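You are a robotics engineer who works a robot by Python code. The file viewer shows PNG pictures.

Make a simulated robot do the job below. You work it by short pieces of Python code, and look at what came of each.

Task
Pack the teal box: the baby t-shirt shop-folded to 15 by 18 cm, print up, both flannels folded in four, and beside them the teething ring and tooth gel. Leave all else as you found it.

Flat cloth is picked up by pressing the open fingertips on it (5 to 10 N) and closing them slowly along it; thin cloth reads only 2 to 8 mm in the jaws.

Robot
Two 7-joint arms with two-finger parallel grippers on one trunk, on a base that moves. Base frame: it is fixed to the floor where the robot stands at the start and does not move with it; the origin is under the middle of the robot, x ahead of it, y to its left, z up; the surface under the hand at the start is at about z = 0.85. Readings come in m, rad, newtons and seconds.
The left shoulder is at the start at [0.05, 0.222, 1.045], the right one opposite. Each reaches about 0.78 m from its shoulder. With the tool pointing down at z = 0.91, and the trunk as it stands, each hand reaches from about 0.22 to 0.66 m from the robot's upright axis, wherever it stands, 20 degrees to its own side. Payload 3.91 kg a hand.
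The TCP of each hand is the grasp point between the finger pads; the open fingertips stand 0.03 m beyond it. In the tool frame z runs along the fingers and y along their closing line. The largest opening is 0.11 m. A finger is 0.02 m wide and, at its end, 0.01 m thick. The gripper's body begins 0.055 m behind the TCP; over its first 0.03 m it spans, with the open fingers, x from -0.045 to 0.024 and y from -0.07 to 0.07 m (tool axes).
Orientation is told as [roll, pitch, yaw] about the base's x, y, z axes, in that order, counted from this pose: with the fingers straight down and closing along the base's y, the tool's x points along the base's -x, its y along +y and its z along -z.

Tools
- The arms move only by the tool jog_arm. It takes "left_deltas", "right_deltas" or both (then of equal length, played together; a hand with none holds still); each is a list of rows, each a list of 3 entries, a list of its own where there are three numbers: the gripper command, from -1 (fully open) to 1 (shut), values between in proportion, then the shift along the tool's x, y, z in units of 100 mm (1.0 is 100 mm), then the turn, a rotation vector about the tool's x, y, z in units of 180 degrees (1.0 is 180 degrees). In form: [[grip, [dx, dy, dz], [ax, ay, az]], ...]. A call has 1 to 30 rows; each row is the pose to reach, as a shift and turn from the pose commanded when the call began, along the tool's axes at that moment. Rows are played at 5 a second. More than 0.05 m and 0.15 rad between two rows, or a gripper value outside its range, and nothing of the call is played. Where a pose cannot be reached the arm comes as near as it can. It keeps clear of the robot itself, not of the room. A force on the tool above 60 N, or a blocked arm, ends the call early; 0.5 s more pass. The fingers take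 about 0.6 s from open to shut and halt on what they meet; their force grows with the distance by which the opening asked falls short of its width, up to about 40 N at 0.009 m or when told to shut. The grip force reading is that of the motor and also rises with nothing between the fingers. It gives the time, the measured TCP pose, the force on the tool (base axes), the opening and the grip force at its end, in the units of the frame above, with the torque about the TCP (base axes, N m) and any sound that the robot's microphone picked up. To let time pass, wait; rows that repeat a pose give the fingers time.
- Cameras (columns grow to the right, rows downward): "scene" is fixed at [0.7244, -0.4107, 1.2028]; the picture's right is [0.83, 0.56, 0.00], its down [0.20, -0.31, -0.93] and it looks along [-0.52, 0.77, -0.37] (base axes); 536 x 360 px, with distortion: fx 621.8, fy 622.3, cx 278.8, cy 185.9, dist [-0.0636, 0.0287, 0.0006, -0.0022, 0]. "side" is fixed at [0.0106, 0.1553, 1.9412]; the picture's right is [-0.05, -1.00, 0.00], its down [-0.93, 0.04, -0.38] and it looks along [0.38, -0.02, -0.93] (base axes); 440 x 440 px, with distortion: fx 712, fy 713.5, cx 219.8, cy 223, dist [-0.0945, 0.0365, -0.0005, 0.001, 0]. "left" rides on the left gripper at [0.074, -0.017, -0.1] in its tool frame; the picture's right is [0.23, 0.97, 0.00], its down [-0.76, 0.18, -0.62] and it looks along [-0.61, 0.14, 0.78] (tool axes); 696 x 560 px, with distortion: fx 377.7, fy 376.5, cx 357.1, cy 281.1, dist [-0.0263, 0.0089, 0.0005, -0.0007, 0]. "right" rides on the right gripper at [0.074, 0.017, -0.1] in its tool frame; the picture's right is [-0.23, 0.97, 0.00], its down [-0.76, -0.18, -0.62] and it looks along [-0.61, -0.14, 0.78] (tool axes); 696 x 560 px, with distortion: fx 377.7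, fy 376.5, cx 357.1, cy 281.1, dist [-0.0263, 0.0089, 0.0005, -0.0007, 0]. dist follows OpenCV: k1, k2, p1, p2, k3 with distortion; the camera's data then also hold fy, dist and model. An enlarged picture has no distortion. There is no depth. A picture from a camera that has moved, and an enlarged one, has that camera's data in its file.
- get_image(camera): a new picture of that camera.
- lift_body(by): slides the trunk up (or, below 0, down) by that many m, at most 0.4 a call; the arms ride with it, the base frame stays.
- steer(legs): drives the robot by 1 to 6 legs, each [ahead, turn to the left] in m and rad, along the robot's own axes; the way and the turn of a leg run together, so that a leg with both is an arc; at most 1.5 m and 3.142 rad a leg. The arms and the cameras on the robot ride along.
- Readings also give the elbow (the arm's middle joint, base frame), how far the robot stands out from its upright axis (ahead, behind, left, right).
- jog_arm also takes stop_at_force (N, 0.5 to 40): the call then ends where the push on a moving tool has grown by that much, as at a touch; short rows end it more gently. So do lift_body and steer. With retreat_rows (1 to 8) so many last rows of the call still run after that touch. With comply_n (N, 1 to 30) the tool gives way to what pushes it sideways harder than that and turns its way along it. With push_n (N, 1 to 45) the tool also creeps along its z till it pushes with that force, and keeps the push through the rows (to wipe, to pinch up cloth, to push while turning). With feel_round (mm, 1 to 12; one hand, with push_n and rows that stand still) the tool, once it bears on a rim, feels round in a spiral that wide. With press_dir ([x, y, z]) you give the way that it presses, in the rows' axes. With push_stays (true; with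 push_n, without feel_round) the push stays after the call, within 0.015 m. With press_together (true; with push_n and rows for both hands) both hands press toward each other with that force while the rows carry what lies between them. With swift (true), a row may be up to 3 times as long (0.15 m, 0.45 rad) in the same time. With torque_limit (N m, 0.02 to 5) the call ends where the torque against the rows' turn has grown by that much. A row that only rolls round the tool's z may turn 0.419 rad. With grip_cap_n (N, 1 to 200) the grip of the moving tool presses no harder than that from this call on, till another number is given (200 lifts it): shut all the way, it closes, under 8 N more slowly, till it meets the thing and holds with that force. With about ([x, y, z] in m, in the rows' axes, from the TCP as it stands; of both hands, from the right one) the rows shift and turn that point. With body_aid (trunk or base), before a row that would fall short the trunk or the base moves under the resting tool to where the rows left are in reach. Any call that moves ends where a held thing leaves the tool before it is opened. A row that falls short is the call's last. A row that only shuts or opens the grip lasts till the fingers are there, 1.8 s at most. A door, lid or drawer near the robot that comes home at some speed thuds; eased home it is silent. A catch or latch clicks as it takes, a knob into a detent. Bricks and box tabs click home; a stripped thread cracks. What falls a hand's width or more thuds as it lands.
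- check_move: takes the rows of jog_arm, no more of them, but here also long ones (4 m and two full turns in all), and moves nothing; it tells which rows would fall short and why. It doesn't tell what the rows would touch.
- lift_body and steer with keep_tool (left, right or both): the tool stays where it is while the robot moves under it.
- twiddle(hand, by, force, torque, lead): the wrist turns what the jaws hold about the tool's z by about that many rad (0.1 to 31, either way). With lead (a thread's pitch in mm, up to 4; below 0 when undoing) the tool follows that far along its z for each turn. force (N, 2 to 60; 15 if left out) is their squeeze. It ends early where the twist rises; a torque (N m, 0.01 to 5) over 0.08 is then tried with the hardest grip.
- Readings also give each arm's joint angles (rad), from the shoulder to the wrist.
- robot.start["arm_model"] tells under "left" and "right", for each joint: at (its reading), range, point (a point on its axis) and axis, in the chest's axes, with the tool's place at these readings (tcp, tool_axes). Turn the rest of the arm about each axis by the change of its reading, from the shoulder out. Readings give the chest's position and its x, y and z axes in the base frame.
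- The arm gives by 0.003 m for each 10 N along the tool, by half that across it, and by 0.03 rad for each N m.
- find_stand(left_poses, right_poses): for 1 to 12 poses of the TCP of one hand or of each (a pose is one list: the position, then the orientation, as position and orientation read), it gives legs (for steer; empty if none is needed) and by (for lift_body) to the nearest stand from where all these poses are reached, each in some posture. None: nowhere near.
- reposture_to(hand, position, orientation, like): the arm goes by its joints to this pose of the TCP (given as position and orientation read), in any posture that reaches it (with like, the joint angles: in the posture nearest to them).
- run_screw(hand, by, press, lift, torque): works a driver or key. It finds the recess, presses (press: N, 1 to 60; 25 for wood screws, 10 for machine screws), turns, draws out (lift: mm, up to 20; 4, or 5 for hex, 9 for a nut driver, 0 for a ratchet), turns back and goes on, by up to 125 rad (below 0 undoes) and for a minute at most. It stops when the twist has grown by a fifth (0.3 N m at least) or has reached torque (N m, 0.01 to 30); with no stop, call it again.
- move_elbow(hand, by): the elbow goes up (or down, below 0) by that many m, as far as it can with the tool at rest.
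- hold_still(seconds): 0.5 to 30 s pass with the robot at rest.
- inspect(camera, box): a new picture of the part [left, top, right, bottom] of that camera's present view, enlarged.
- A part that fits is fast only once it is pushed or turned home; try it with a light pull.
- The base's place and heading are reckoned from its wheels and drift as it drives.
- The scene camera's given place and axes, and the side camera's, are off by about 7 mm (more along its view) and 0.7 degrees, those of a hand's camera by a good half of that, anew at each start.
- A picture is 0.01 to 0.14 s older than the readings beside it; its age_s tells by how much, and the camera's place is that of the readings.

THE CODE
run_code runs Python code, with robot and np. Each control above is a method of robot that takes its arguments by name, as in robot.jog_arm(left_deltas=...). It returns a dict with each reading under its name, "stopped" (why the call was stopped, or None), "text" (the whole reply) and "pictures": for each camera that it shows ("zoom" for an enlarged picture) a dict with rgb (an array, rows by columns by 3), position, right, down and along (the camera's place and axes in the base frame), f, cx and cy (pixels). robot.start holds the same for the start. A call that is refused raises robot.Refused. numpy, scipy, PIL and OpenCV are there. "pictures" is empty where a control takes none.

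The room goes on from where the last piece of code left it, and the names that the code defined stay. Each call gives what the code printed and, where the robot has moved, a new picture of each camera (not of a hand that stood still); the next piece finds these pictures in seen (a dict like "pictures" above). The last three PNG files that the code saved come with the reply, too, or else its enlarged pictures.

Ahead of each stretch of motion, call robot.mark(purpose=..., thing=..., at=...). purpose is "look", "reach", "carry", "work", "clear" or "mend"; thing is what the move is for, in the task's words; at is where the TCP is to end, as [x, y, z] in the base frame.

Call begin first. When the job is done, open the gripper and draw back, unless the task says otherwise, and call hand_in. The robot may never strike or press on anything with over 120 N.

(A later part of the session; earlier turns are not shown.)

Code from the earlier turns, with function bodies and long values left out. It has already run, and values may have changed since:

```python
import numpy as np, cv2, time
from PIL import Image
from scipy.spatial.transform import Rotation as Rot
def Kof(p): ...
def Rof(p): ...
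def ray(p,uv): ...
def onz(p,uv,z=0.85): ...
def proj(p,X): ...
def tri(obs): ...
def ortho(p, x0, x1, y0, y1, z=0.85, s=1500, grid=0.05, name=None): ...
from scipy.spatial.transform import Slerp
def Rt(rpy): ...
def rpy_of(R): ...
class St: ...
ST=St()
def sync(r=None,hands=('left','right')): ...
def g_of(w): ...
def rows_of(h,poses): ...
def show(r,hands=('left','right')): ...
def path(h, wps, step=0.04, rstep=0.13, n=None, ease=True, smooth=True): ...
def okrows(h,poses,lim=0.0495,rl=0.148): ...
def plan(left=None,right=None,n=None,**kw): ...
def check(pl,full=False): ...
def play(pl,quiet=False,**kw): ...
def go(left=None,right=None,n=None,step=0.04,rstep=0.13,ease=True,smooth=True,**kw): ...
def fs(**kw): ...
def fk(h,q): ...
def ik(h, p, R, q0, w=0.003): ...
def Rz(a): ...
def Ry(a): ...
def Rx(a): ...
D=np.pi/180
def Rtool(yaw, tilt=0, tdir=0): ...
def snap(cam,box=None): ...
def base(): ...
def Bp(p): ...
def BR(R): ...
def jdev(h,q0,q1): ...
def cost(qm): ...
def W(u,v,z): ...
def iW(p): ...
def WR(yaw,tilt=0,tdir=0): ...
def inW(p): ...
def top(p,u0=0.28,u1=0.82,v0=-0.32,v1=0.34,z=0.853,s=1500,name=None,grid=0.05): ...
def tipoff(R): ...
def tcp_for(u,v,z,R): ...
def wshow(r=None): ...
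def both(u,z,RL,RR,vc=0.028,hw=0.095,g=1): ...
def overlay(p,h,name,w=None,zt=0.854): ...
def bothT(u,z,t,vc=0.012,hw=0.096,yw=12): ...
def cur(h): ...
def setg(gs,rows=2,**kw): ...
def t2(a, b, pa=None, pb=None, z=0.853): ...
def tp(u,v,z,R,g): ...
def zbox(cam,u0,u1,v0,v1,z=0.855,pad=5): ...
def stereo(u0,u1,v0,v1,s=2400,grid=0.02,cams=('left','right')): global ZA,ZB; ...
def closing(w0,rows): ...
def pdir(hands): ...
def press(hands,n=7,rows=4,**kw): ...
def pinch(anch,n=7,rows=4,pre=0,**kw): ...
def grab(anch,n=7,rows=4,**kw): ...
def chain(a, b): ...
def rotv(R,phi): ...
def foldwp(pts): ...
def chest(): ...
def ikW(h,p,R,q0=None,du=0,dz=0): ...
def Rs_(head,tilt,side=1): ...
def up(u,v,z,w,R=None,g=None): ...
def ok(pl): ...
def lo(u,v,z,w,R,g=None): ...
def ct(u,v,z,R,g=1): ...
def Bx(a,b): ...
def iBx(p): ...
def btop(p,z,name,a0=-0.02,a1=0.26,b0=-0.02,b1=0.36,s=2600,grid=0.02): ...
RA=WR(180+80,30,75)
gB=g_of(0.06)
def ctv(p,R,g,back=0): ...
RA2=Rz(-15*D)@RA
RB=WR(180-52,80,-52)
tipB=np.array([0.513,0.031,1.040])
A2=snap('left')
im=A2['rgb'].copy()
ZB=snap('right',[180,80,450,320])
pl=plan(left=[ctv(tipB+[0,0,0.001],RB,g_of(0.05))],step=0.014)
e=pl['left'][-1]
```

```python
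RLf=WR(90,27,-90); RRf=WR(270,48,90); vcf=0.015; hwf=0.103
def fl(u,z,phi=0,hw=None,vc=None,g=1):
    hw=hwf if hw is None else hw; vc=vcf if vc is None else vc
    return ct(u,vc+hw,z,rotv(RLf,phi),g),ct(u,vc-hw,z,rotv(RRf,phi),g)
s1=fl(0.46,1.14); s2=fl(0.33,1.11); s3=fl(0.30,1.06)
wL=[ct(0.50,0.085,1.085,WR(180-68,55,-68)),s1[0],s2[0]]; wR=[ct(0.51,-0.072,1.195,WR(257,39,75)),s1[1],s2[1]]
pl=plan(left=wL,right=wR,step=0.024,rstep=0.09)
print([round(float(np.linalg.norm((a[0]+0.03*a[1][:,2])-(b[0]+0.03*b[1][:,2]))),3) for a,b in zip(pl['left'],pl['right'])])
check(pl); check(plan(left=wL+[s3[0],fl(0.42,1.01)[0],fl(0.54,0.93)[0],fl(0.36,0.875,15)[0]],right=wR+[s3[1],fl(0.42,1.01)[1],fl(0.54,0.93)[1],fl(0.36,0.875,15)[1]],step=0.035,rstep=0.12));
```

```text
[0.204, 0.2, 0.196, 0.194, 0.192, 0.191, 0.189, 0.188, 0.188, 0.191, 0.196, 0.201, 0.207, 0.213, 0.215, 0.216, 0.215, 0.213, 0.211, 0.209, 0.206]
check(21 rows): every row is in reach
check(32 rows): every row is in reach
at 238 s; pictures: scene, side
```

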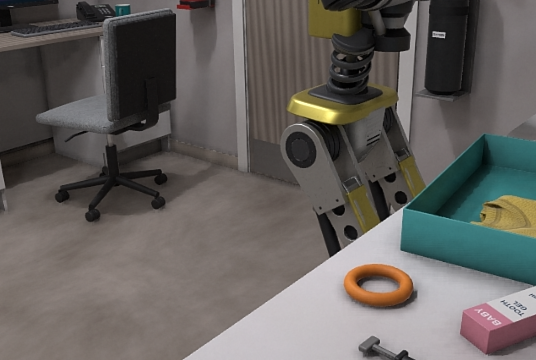

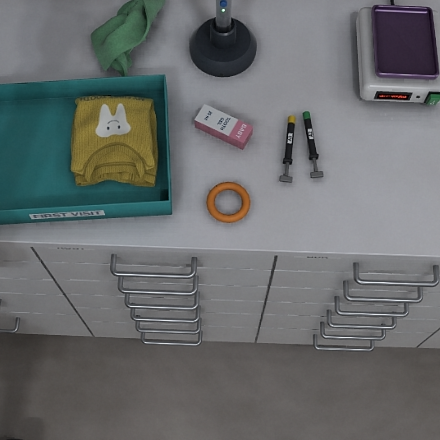

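```python
from scipy.interpolate import PchipInterpolator
def plan2(wps,step=0.025,rstep=0.1,ease=True):
    # wps: list of (left pose, right pose); both hands share the timing; the fingertips' paths are splined
    H=('left','right'); S={h:[cur(h)]+[w[i] for w in wps] for i,h in enumerate(H)}
    T={h:np.array([p+0.03*R[:,2] for p,R,g in S[h]]) for h in H}
    c=[0]
    for k in range(1,len(wps)+1):
        c.append(c[-1]+max(1e-3,*[max(np.linalg.norm(T[h][k]-T[h][k-1])/step,Rot.from_matrix(S[h][k-1][1].T@S[h][k][1]).magnitude()/rstep) for h in H]))
    c=np.array(c); N=int(np.ceil(c[-1]*1.12))
    while True:
        u=np.arange(1,N+1)/N
        if ease and N>=4: u=u-0.4*np.sin(2*np.pi*u)/(2*np.pi)
        s=np.clip(u*c[-1],0,c[-1]); out={}
        for h in H:
            P=PchipInterpolator(c,T[h])(s); Rs=Slerp(c,Rot.from_matrix([x[1] for x in S[h]]))(s).as_matrix(); G=np.interp(s,c,[x[2] for x in S[h]])
            out[h]=[(P[i]-0.03*Rs[i][:,2],Rs[i],float(G[i])) for i in range(N)]
        if all(okrows(h,o) for h,o in out.items()): return out
        N+=1
pl=ok(plan2([(ct(0.50,0.088,1.088,WR(180-68,55,-68)),ct(0.51,-0.076,1.198,WR(257,39,75))),s1,s2]))
print([round(float(np.linalg.norm((a[0]+0.03*a[1][:,2])-(b[0]+0.03*b[1][:,2]))),3) for a,b in zip(pl['left'],pl['right'])])
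robot.mark(purpose='work',thing='grey flannel',at=s2[0][0].tolist())
r=play(pl); wshow()
Image.fromarray(snap('scene',[416,0,536,160])['rgb']).save('a.png')
```

```text
[0.205, 0.202, 0.2, 0.199, 0.199, 0.198, 0.197, 0.196, 0.196, 0.198, 0.202, 0.206, 0.209, 0.21, 0.21, 0.21, 0.209, 0.208, 0.206]
t 241.8 stopped: None | base [0.1048, 0.8414, -0.064] chest [0.108, 0.8412, 1.1247]
  left [0.4512, 0.9467, 1.1368] [0.0, 0.471, 1.491] F [1.3, -2.4, -0.6] w 0.0028 gf 39.9 q [2.555, 0.909, -2.075, 2.046, -0.663, 1.222, -0.632] elb [0.304, 1.276, 1.283]
  right [0.4323, 0.7065, 1.1263] [-0.005, 0.843, -1.648] F [1.3, 1.5, 0.1] w 0.0038 gf 40.1 q [1.625, 1.122, -1.141, 2.159, -0.899, 1.189, -0.463] elb [0.27, 0.347, 1.141]
  > left joints allow a turn about the tool's z of: [2.618, -3.84]
  > right joints allow a turn about the tool's z of: [3.665, -2.793]
  > stops so far: 1
  left W tcp [0.3303 0.1313 1.1368] tip [0.3303 0.1266 1.1055]
  right W tcp [ 0.3294 -0.1096  1.1263] tip [ 0.3293 -0.0939  1.0989]
at 242 s; pictures: scene, right, left, side, a.png
```

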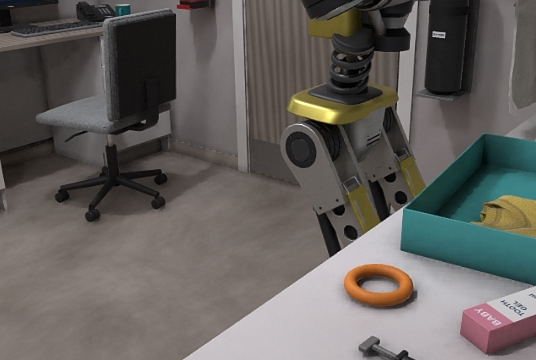

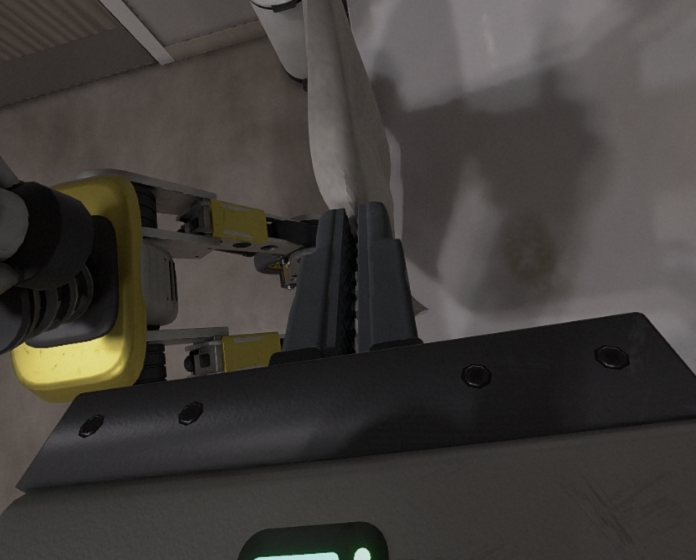

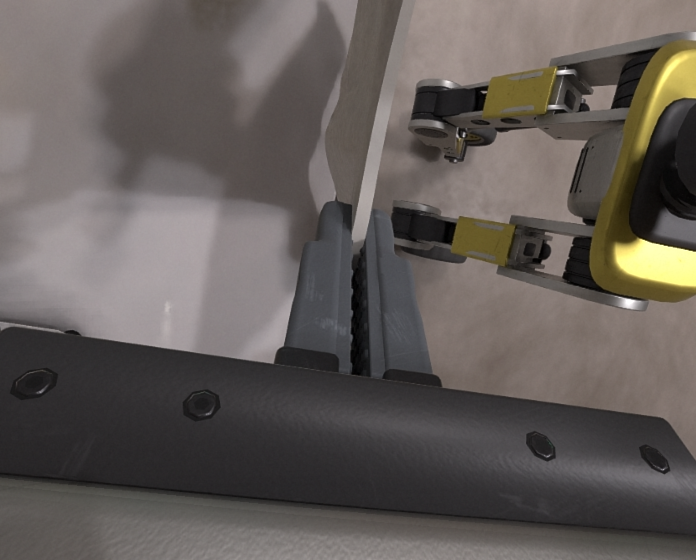

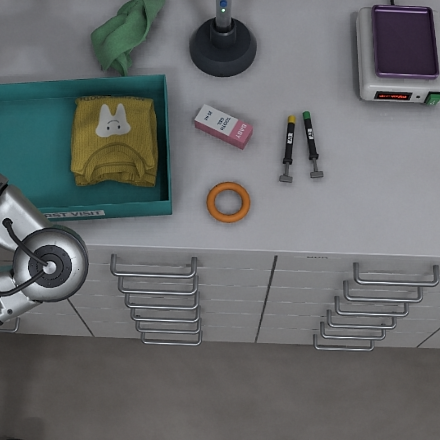

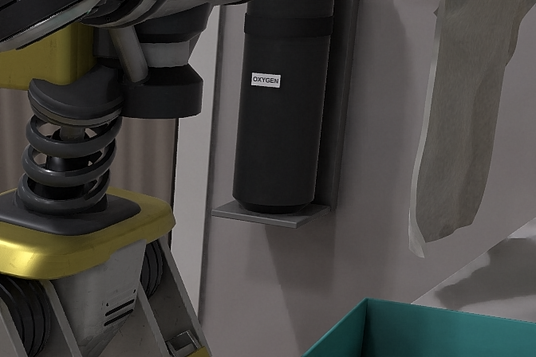

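```python
Sc=snap('scene')
for z in (0.92,0.90,0.88): print(z,proj(Sc,W(0.34,-0.10,z)),proj(Sc,W(0.33,0.13,z)))
hwf=0.1015
pl=ok(plan2([fl(0.29,1.085),fl(0.285,1.035),fl(0.37,1.01,-5),fl(0.47,0.955,-10),fl(0.535,0.91,-10)],step=0.02))
robot.mark(purpose='work',thing='grey flannel',at=pl['left'][-1][0].tolist())
r=play(pl); wshow()
A=snap('left'); B=snap('right'); top(A,0.28,0.62,-0.16,0.19,s=2200,name='a.png',grid=0.02); top(B,0.28,0.62,-0.16,0.19,s=2200,name='b.png',grid=0.02);
```

```text
0.92 [494.1521 108.7958] [527.9778  86.6031]
0.9 [492.823  119.4384] [526.6659  95.9048]
0.88 [491.5025 129.9519] [525.3616 105.1106]
t 250.9 stopped: None | base [0.1048, 0.8413, -0.064] chest [0.1079, 0.8411, 1.1258]
  left [0.6598, 0.9296, 0.9362] [0.195, 0.461, 1.579] F [-1.0, -1.8, 0.5] w 0.0028 gf 39.8 q [1.756, 0.445, -2.046, 1.056, -0.707, 1.265, -1.161] elb [0.452, 1.154, 1.168]
  right [0.6402, 0.6921, 0.9262] [-0.26, 0.82, -1.834] F [1.7, 1.3, 1.9] w 0.0037 gf 40.1 q [1.295, 0.593, -1.314, 1.11, -0.995, 1.311, -1.119] elb [0.382, 0.45, 1.06]
  > left joints allow a turn about the tool's z of: [1.92, -4.363]
  > right joints allow a turn about the tool's z of: [4.538, -1.92]
  > stops so far: 1
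  left W tcp [0.5396 0.1299 0.9362] tip [0.5341 0.1253 0.9054]
  right W tcp [ 0.5378 -0.1084  0.9262] tip [ 0.5329 -0.0928  0.8991]
at 251 s; pictures: scene, right, left, side, a.png, b.png
```

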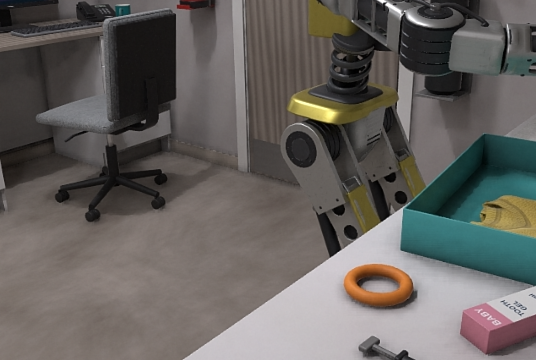

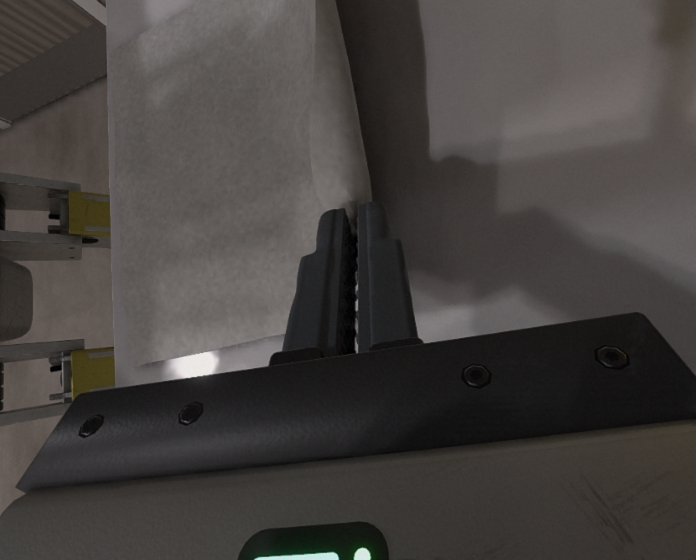

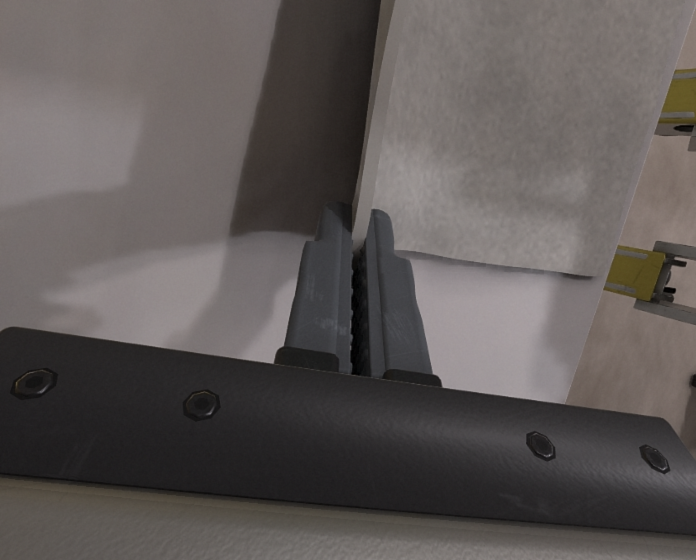

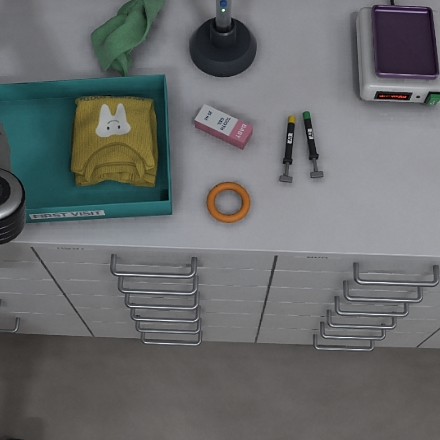

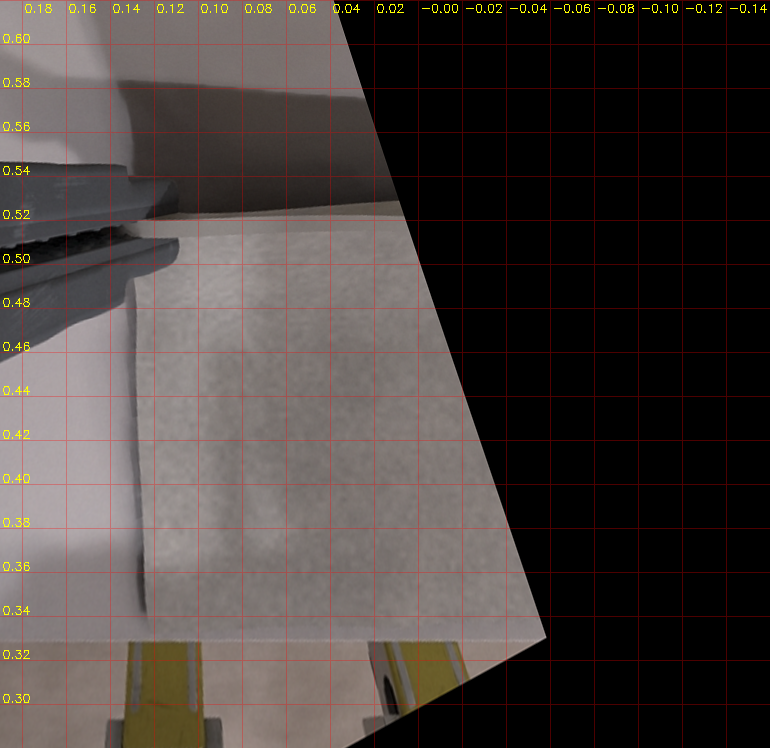

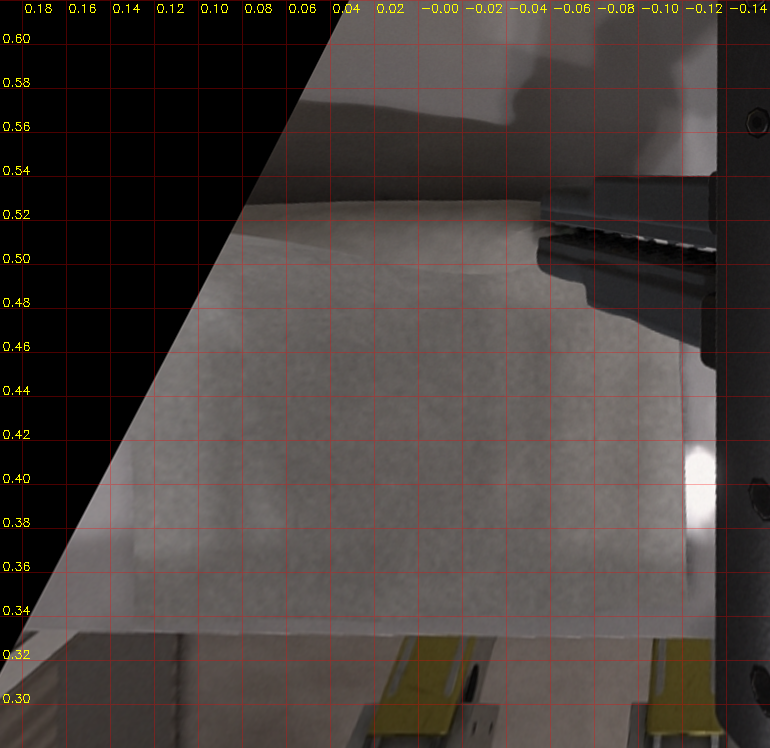

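```python
import inspect as _i
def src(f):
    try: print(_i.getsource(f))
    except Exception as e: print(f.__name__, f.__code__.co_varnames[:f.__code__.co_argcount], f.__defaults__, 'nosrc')
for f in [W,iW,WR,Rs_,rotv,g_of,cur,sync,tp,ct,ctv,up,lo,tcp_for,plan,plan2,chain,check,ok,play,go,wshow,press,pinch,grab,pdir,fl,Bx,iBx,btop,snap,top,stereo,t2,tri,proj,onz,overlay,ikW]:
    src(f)
wshow()
pL=snap('left'); pR=snap('right')
```

```text
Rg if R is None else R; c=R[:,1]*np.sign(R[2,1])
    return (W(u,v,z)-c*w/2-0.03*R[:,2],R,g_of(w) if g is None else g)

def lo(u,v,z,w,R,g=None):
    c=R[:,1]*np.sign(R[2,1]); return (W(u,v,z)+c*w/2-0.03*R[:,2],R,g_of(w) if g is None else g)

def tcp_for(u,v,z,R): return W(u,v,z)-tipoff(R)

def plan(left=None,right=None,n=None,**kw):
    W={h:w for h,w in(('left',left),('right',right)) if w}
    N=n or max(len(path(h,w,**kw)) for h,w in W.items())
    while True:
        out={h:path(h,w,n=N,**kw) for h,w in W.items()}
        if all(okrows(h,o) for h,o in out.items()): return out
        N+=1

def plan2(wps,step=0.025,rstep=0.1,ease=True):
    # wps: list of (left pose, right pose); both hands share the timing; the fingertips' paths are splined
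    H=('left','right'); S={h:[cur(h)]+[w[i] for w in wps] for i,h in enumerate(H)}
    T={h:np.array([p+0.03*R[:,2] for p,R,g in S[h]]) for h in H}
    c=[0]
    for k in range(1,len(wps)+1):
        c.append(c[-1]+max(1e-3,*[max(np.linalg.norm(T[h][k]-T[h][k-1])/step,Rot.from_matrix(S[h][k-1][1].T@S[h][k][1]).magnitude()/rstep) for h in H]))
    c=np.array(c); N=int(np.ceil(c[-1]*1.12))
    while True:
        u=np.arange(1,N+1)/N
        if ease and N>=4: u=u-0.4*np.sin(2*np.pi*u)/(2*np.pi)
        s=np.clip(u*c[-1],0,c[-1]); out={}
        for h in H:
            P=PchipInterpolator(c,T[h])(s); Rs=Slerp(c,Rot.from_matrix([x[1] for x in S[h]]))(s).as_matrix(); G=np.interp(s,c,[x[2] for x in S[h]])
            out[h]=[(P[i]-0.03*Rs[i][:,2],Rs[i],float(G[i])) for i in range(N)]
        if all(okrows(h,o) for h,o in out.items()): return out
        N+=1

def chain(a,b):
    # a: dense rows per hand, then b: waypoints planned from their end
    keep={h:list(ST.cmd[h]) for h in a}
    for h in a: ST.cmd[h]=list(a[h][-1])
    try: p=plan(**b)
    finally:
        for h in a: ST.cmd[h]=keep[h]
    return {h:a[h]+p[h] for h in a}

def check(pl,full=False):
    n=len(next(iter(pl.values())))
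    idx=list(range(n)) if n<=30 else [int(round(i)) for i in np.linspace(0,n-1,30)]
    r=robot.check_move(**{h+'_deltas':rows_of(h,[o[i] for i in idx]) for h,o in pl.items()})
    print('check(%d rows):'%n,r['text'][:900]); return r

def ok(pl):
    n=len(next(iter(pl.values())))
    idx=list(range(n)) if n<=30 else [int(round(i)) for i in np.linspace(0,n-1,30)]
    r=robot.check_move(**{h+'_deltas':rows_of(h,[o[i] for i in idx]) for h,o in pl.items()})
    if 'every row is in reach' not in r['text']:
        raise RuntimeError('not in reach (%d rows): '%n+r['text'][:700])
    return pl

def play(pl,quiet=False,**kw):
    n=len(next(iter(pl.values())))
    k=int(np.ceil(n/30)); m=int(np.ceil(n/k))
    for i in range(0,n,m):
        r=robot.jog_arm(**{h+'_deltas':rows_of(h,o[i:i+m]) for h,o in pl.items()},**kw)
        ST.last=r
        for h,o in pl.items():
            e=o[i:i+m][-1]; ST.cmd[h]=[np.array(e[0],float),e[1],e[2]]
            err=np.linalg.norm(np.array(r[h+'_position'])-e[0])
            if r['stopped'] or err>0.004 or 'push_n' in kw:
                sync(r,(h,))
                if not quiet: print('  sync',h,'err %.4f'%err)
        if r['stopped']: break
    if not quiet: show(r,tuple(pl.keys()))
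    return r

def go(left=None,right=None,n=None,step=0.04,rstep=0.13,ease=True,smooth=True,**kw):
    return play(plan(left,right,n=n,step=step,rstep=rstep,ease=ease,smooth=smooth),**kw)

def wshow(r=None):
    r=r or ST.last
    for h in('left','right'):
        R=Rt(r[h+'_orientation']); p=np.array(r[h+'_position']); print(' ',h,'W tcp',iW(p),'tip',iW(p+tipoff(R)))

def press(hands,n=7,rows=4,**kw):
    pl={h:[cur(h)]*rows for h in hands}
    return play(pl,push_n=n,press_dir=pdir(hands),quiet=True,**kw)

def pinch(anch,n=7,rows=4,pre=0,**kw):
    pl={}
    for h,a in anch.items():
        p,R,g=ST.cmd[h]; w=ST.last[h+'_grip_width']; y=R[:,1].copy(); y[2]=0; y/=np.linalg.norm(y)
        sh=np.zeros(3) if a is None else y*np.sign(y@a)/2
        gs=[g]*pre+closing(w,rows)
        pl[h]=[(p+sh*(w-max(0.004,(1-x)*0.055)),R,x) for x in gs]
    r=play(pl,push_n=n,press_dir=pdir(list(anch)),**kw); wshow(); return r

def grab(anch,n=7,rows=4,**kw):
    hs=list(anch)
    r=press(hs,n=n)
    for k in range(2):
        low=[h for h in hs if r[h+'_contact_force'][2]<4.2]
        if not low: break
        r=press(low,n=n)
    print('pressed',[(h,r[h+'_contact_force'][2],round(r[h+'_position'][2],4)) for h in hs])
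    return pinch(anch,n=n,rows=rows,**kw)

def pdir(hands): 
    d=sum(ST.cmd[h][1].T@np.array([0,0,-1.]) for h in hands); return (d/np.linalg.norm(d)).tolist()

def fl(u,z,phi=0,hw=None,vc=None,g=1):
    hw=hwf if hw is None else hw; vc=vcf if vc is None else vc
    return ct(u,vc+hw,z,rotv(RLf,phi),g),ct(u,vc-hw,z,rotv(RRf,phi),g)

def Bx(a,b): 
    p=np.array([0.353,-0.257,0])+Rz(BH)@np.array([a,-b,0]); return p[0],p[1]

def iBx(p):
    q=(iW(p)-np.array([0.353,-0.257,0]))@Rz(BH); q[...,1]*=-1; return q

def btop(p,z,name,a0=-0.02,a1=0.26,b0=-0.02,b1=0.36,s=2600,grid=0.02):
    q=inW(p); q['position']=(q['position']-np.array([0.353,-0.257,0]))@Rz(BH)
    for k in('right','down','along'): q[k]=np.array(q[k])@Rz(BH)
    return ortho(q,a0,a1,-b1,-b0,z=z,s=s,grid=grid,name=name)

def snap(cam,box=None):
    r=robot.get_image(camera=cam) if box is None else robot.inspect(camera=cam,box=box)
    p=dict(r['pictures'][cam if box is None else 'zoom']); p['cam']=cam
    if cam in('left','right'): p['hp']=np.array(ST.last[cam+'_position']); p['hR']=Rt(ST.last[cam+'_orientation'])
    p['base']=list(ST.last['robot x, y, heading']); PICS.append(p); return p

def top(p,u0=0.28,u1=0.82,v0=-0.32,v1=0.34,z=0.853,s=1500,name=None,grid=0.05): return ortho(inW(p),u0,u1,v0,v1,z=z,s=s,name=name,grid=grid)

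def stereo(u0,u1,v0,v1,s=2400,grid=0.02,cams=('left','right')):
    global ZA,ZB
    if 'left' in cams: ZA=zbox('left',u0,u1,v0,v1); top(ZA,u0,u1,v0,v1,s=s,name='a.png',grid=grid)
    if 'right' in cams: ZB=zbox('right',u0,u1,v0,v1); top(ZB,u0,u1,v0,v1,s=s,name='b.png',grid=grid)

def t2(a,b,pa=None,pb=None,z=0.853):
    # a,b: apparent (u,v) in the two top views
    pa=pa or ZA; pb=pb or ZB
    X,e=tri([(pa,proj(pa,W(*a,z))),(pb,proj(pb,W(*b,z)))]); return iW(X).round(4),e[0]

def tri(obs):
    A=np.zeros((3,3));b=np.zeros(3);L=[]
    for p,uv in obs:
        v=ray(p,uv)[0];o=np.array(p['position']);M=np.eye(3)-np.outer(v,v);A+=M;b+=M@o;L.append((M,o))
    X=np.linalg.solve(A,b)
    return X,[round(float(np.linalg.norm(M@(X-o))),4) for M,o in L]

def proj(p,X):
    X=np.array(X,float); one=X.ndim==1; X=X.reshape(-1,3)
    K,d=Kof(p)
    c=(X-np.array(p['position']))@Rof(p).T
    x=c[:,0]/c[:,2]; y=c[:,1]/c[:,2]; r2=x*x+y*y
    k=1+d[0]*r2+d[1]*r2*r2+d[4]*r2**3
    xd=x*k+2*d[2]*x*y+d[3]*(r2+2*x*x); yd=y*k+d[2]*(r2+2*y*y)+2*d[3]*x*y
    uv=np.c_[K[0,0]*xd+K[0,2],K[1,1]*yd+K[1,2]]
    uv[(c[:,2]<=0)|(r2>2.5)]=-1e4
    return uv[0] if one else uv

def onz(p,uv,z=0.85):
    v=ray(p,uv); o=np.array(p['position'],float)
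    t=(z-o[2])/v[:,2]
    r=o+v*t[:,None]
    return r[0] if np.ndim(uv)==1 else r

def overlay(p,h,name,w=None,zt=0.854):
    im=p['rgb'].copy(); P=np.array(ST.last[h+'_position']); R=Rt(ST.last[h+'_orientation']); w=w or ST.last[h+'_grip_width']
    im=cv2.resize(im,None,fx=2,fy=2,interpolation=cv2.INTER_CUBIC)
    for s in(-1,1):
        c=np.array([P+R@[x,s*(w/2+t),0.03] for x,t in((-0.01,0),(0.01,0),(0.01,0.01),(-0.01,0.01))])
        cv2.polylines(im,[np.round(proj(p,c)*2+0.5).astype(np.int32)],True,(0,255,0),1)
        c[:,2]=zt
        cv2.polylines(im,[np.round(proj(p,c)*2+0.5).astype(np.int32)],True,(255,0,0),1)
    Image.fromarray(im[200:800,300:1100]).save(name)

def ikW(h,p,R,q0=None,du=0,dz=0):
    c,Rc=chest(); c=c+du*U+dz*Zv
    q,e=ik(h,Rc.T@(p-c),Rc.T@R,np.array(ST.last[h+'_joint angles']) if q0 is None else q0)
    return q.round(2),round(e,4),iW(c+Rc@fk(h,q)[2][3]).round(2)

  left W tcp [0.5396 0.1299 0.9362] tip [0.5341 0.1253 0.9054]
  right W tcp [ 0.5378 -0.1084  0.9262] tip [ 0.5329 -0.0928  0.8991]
at 251 s; pictures: none, as the robot has not moved
```

```python
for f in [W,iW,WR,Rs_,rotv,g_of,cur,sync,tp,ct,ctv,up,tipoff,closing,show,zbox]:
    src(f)
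wshow()
pL=snap('left'); pR=snap('right')
Image.fromarray(np.hstack([pL['rgb'],pR['rgb']])).save('c.png')
top(pL,0.28,0.62,-0.2,0.2,s=2000,name='a.png',grid=0.02); top(pR,0.28,0.62,-0.2,0.2,s=2000,name='b.png',grid=0.02)
```

```text
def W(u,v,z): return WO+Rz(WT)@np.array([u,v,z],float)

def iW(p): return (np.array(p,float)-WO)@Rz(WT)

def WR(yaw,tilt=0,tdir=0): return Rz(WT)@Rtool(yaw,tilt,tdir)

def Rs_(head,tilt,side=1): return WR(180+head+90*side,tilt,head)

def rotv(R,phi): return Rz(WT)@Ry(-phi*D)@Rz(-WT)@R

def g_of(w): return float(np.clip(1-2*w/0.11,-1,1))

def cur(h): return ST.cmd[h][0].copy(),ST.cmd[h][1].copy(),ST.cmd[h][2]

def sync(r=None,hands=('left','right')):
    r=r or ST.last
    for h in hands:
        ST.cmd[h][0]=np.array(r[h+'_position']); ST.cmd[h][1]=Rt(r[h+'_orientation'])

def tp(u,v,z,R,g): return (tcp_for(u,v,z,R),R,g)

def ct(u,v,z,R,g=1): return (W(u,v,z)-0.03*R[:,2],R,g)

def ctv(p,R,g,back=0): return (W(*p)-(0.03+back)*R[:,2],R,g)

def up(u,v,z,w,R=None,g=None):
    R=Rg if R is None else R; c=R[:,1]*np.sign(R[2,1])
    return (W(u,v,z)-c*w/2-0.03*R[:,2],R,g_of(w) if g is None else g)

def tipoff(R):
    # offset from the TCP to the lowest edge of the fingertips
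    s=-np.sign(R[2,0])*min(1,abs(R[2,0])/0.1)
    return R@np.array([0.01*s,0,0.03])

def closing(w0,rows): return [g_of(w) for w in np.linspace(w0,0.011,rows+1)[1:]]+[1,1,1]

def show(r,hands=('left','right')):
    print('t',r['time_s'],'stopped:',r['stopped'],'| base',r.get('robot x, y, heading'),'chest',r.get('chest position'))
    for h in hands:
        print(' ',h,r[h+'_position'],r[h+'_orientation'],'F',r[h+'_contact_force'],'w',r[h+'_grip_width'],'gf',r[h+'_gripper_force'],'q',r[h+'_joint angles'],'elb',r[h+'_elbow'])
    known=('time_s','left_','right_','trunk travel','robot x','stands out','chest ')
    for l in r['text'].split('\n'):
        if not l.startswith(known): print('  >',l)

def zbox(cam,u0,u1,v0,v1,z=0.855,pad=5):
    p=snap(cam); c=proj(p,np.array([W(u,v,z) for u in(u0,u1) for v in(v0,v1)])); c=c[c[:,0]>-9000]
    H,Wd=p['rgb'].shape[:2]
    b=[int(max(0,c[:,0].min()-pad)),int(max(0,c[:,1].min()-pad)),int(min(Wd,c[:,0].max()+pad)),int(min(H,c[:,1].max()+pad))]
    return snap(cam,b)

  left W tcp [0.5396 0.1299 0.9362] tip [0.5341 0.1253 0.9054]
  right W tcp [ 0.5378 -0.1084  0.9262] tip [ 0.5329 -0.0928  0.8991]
at 251 s; pictures: c.png, a.png, b.png
```

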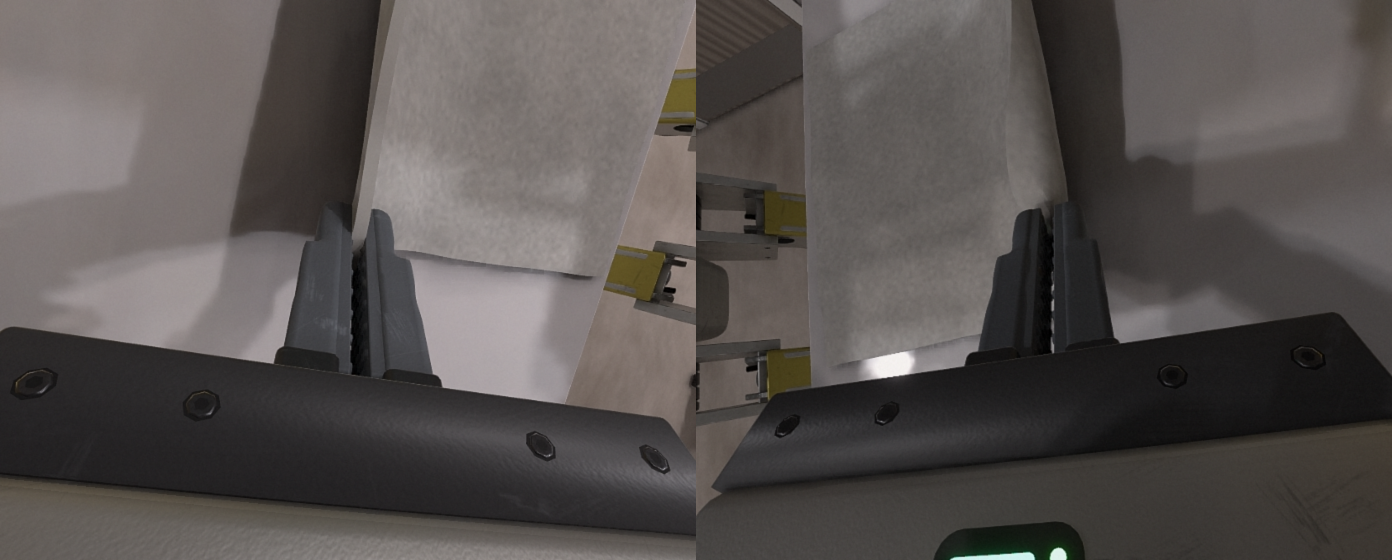

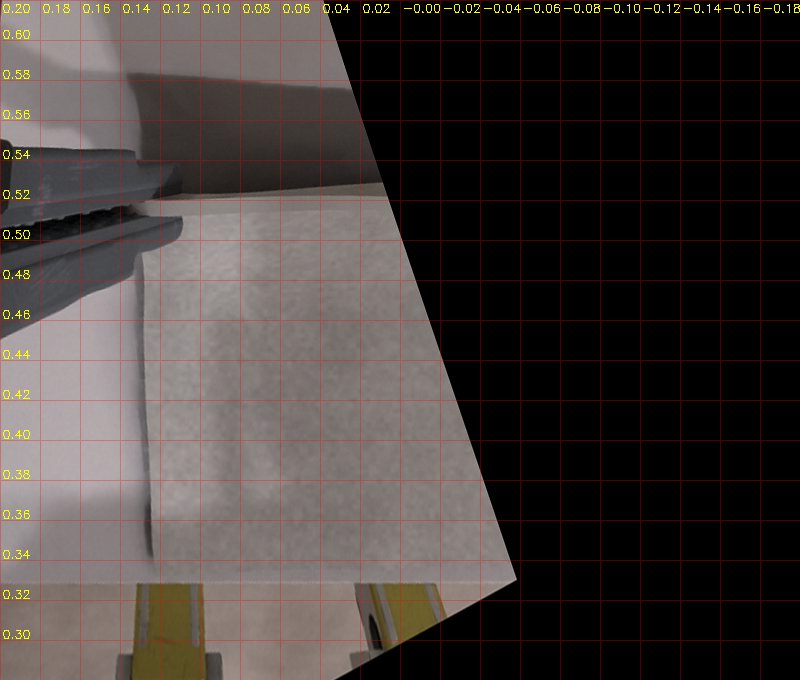

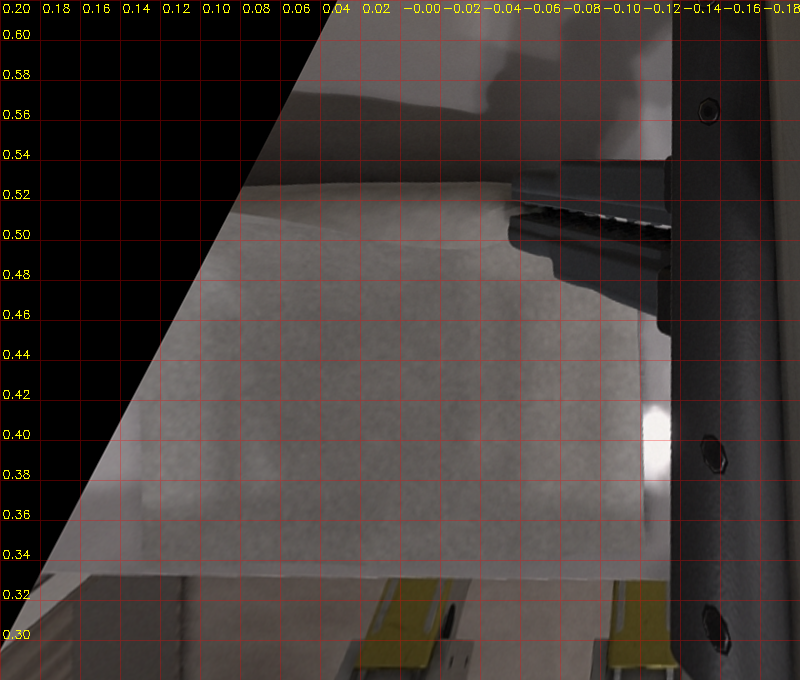

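```python
for ph in (15,25,35):
    wps=[fl(0.508,0.936,-5,vc=0.014),fl(0.455,0.953,ph*0.3,vc=0.012),fl(0.395,0.922,ph*0.7,vc=0.010),fl(0.364,0.880,ph,vc=0.009)]
    pl=plan2(wps,step=0.02)
    print(ph); check(pl)
    for h,w in zip(('left','right'),wps[-1]): print(h,ikW(h,w[0],w[1]))
print(ST.last['left_joint angles'],ST.last['right_joint angles'])
```

```text
15
check(12 rows): every row is in reach
left (array([ 1.7 ,  1.03, -1.94,  2.3 , -1.81,  0.81, -0.32]), np.float64(0.0002), array([0.21, 0.47, 1.14]))
right (array([ 1.04,  1.2 , -1.38,  2.21, -1.5 ,  0.64, -0.89]), np.float64(0.0002), array([ 0.16, -0.49,  1.07]))
25
check(12 rows): every row is in reach
left (array([ 1.5 ,  1.09, -1.79,  2.41, -2.15,  0.85, -0.2 ]), np.float64(0.0003), array([0.19, 0.48, 1.11]))
right (array([ 0.95,  1.24, -1.35,  2.29, -1.73,  0.52, -0.85]), np.float64(0.0002), array([ 0.15, -0.5 ,  1.06]))
35
check(12 rows): every row is in reach
left (array([ 1.3 ,  1.13, -1.7 ,  2.49, -2.5 ,  0.88, -0.11]), np.float64(0.0003), array([0.18, 0.49, 1.09]))
right (array([ 0.76,  1.26, -1.22,  2.34, -2.02,  0.43, -0.79]), np.float64(0.0003), array([ 0.13, -0.5 ,  1.05]))
[1.756, 0.445, -2.046, 1.056, -0.707, 1.265, -1.161] [1.295, 0.593, -1.314, 1.11, -0.995, 1.311, -1.119]
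at 251 s; pictures: scene, side
```

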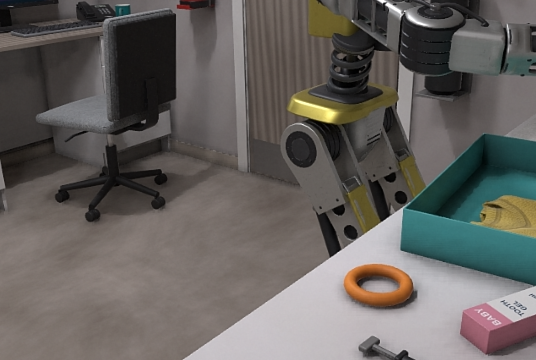

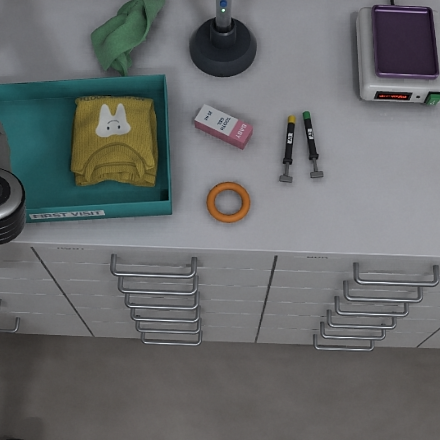

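```python
ph=20
wps=[fl(0.508,0.936,-5,vc=0.014),fl(0.455,0.953,ph*0.3,vc=0.012),fl(0.398,0.924,ph*0.7,vc=0.010),fl(0.370,0.884,ph,vc=0.009)]
pl=ok(plan2(wps,step=0.017))
robot.mark(purpose='work',thing='grey flannel',at=wps[-1][1][0].tolist())
r=play(pl); wshow()
pL=snap('left'); pR=snap('right')
top(pL,0.28,0.56,-0.2,0.2,s=2000,name='a.png',grid=0.02,z=0.855); top(pR,0.28,0.56,-0.2,0.2,s=2000,name='b.png',grid=0.02,z=0.855)
```

```text
t 254.3 stopped: None | base [0.1048, 0.8414, -0.064] chest [0.1079, 0.8411, 1.1257]
  left [0.4814, 0.9368, 0.9085] [-0.386, 0.443, 1.325] F [0.5, -0.5, 0.1] w 0.0028 gf 40.2 q [1.901, 0.986, -2.185, 2.337, -1.955, 0.668, -0.176] elb [0.36, 1.287, 1.172]
  right [0.4646, 0.6993, 0.8998] [0.484, 0.775, -1.288] F [2.0, 0.2, 0.8] w 0.0036 gf 39.6 q [1.096, 1.206, -1.454, 2.227, -1.56, 0.572, -0.888] elb [0.237, 0.338, 1.071]
  > left joints allow a turn about the tool's z of: [2.967, -3.316]
  > right joints allow a turn about the tool's z of: [3.84, -2.094]
  > stops so far: 1
  left W tcp [0.3611 0.1237 0.9085] tip [0.3718 0.119  0.8791]
  right W tcp [ 0.3622 -0.1144  0.8998] tip [ 0.3713 -0.0988  0.8738]
at 254 s; pictures: scene, right, left, side, a.png, b.png
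```

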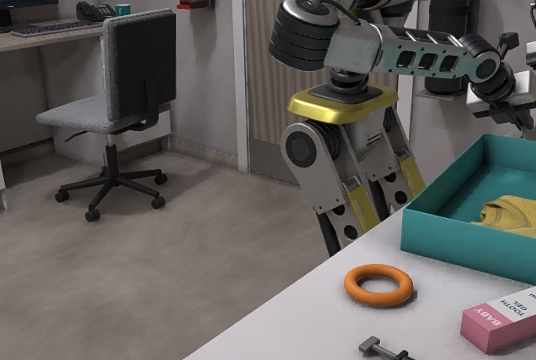

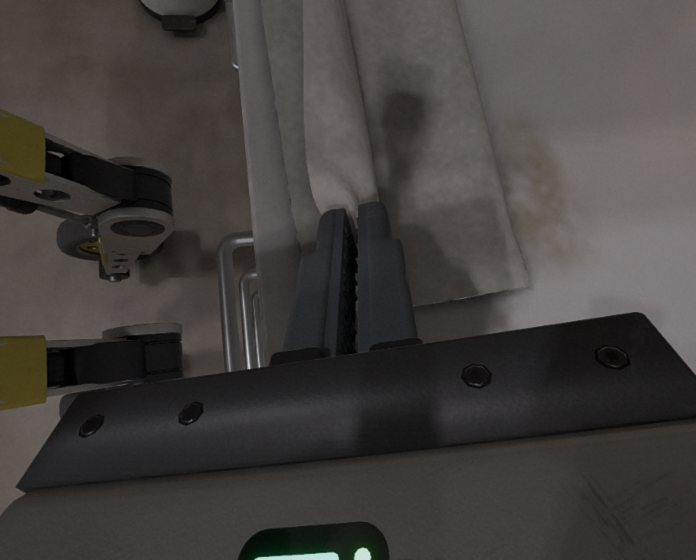

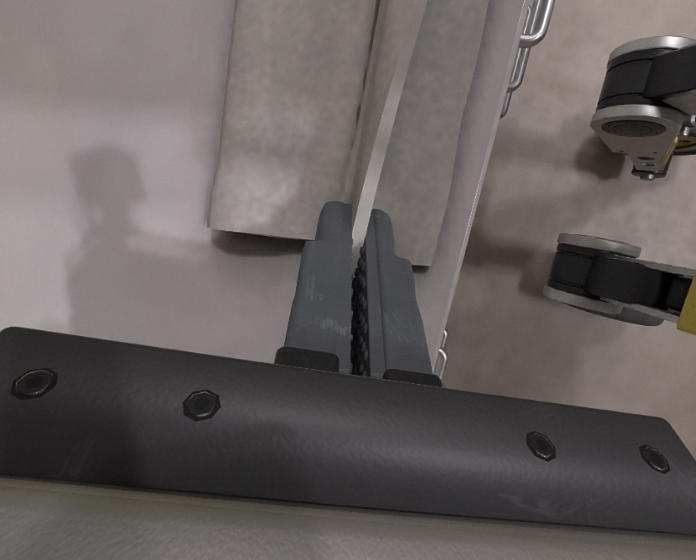

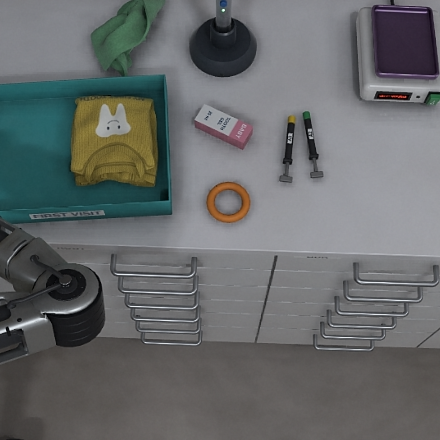

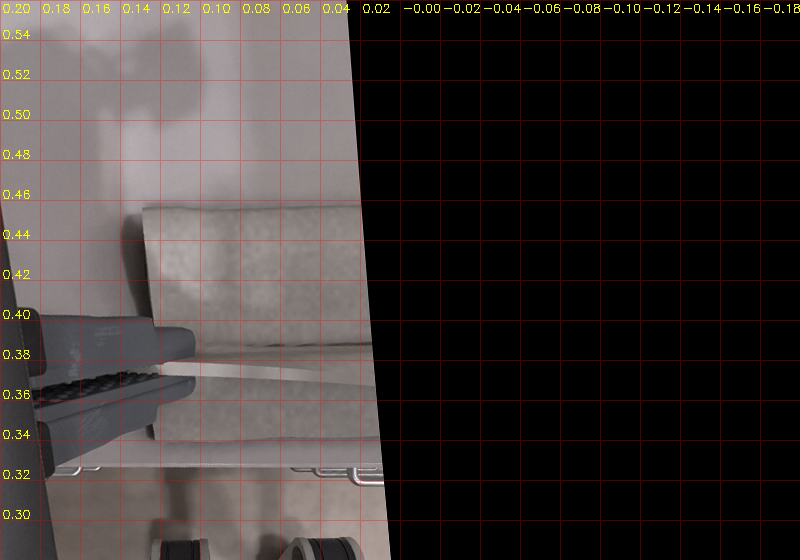

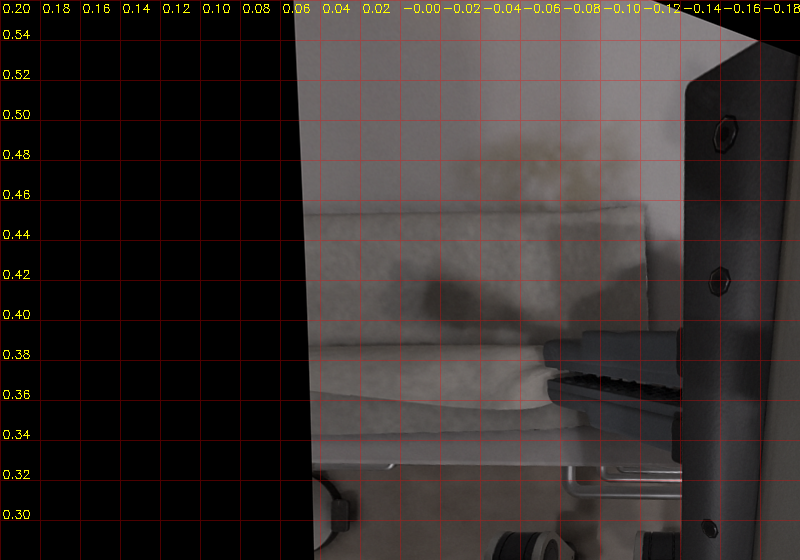

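```python
go_=g_of(0.02)
a=plan2([fl(0.357,0.877,22,vc=0.009)],step=0.006,ease=False)
keep={h:list(ST.cmd[h]) for h in a}
def seq2(*parts):
    # parts: callables giving dense two-hand rows, each planned from the end of the one before
    keep={h:list(ST.cmd[h]) for h in('left','right')}; out=None
    try:
        for f in parts:
            p=f()
            out=p if out is None else {h:out[h]+p[h] for h in p}
            for h in p: ST.cmd[h]=list(p[h][-1])
    finally:
        for h in keep: ST.cmd[h]=keep[h]
    return out
def dense(poses): return {'left':[p[0] for p in poses],'right':[p[1] for p in poses]}
Lw=ct(0.40,0.20,1.02,RLf,go_); Rw=ct(0.385,0.0,1.00,WR(180,20),g_of(0.05))
pl=seq2(lambda:plan2([fl(0.357,0.877,22,vc=0.009)],step=0.006,ease=False),
        lambda:dense([fl(0.355,0.877,21,vc=0.009,g=go_),fl(0.353,0.877,20,vc=0.009,g=go_),fl(0.350,0.877,19,vc=0.009,g=go_)]),
        lambda:plan2([fl(0.322,0.877,10,vc=0.009,g=go_),fl(0.312,0.892,5,vc=0.009,g=go_)],step=0.011,ease=False))
ok(pl)
robot.mark(purpose='work',thing='grey flannel',at=pl['right'][-1][0].tolist())
r=play(pl)
pl=ok(plan2([fl(0.325,0.945,0,vc=0.012,g=go_),(Lw,Rw)],step=0.035,rstep=0.13))
robot.mark(purpose='reach',thing='grey flannel',at=Rw[0].tolist())
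r=play(pl); wshow()
pL=snap('left'); pR=snap('right')
top(pL,0.28,0.52,-0.2,0.2,s=2400,name='a.png',grid=0.02,z=0.857); top(pR,0.28,0.52,-0.2,0.2,s=2400,name='b.png',grid=0.02,z=0.857)
```

```text
t 256.9 stopped: None | base [0.1048, 0.8413, -0.064] chest [0.1078, 0.8412, 1.1248]
  left [0.4295, 0.9413, 0.9193] [-0.098, 0.471, 1.454] F [-0.6, -0.5, -0.6] w 0.0197 gf 0.1 q [1.913, 1.035, -2.108, 2.386, -1.564, 0.803, -0.318] elb [0.349, 1.296, 1.171]
  right [0.4118, 0.7026, 0.9089] [0.124, 0.831, -1.555] F [2.9, -1.7, 1.0] w 0.0196 gf 0.0 q [1.103, 1.267, -1.433, 2.33, -1.407, 0.707, -0.771] elb [0.222, 0.332, 1.079]
  > left joints allow a turn about the tool's z of: [2.618, -3.316]
  > right joints allow a turn about the tool's z of: [3.84, -2.094]
  > stops so far: 1
t 261.1 stopped: None | base [0.1048, 0.8413, -0.064] chest [0.1079, 0.8411, 1.1258]
  left [0.5272, 1.0238, 1.0468] [0.0, 0.475, 1.496] F [-1.4, -1.8, -1.2] w 0.0197 gf 0.0 q [2.068, 1.107, -1.88, 1.888, -0.967, 1.316, -0.859] elb [0.324, 1.308, 1.192]
  right [0.4854, 0.8127, 1.0248] [0.0, 0.349, 3.061] F [0.0, -0.4, 0.1] w 0.0496 gf 0.0 q [1.745, 0.293, -1.466, 1.993, -1.702, 1.691, 1.696] elb [0.424, 0.53, 1.178]
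  > left joints allow a turn about the tool's z of: [2.094, -4.014]
  > right joints allow a turn about the tool's z of: [1.396, -4.712]
  > stops so far: 1
  left W tcp [0.4003 0.2139 1.0468] tip [0.4003 0.2091 1.0155]
  right W tcp [0.3744 0.0003 1.0248] tip [0.3753 0.0003 0.9932]
at 261 s; pictures: scene, right, left, side, a.png, b.png
```

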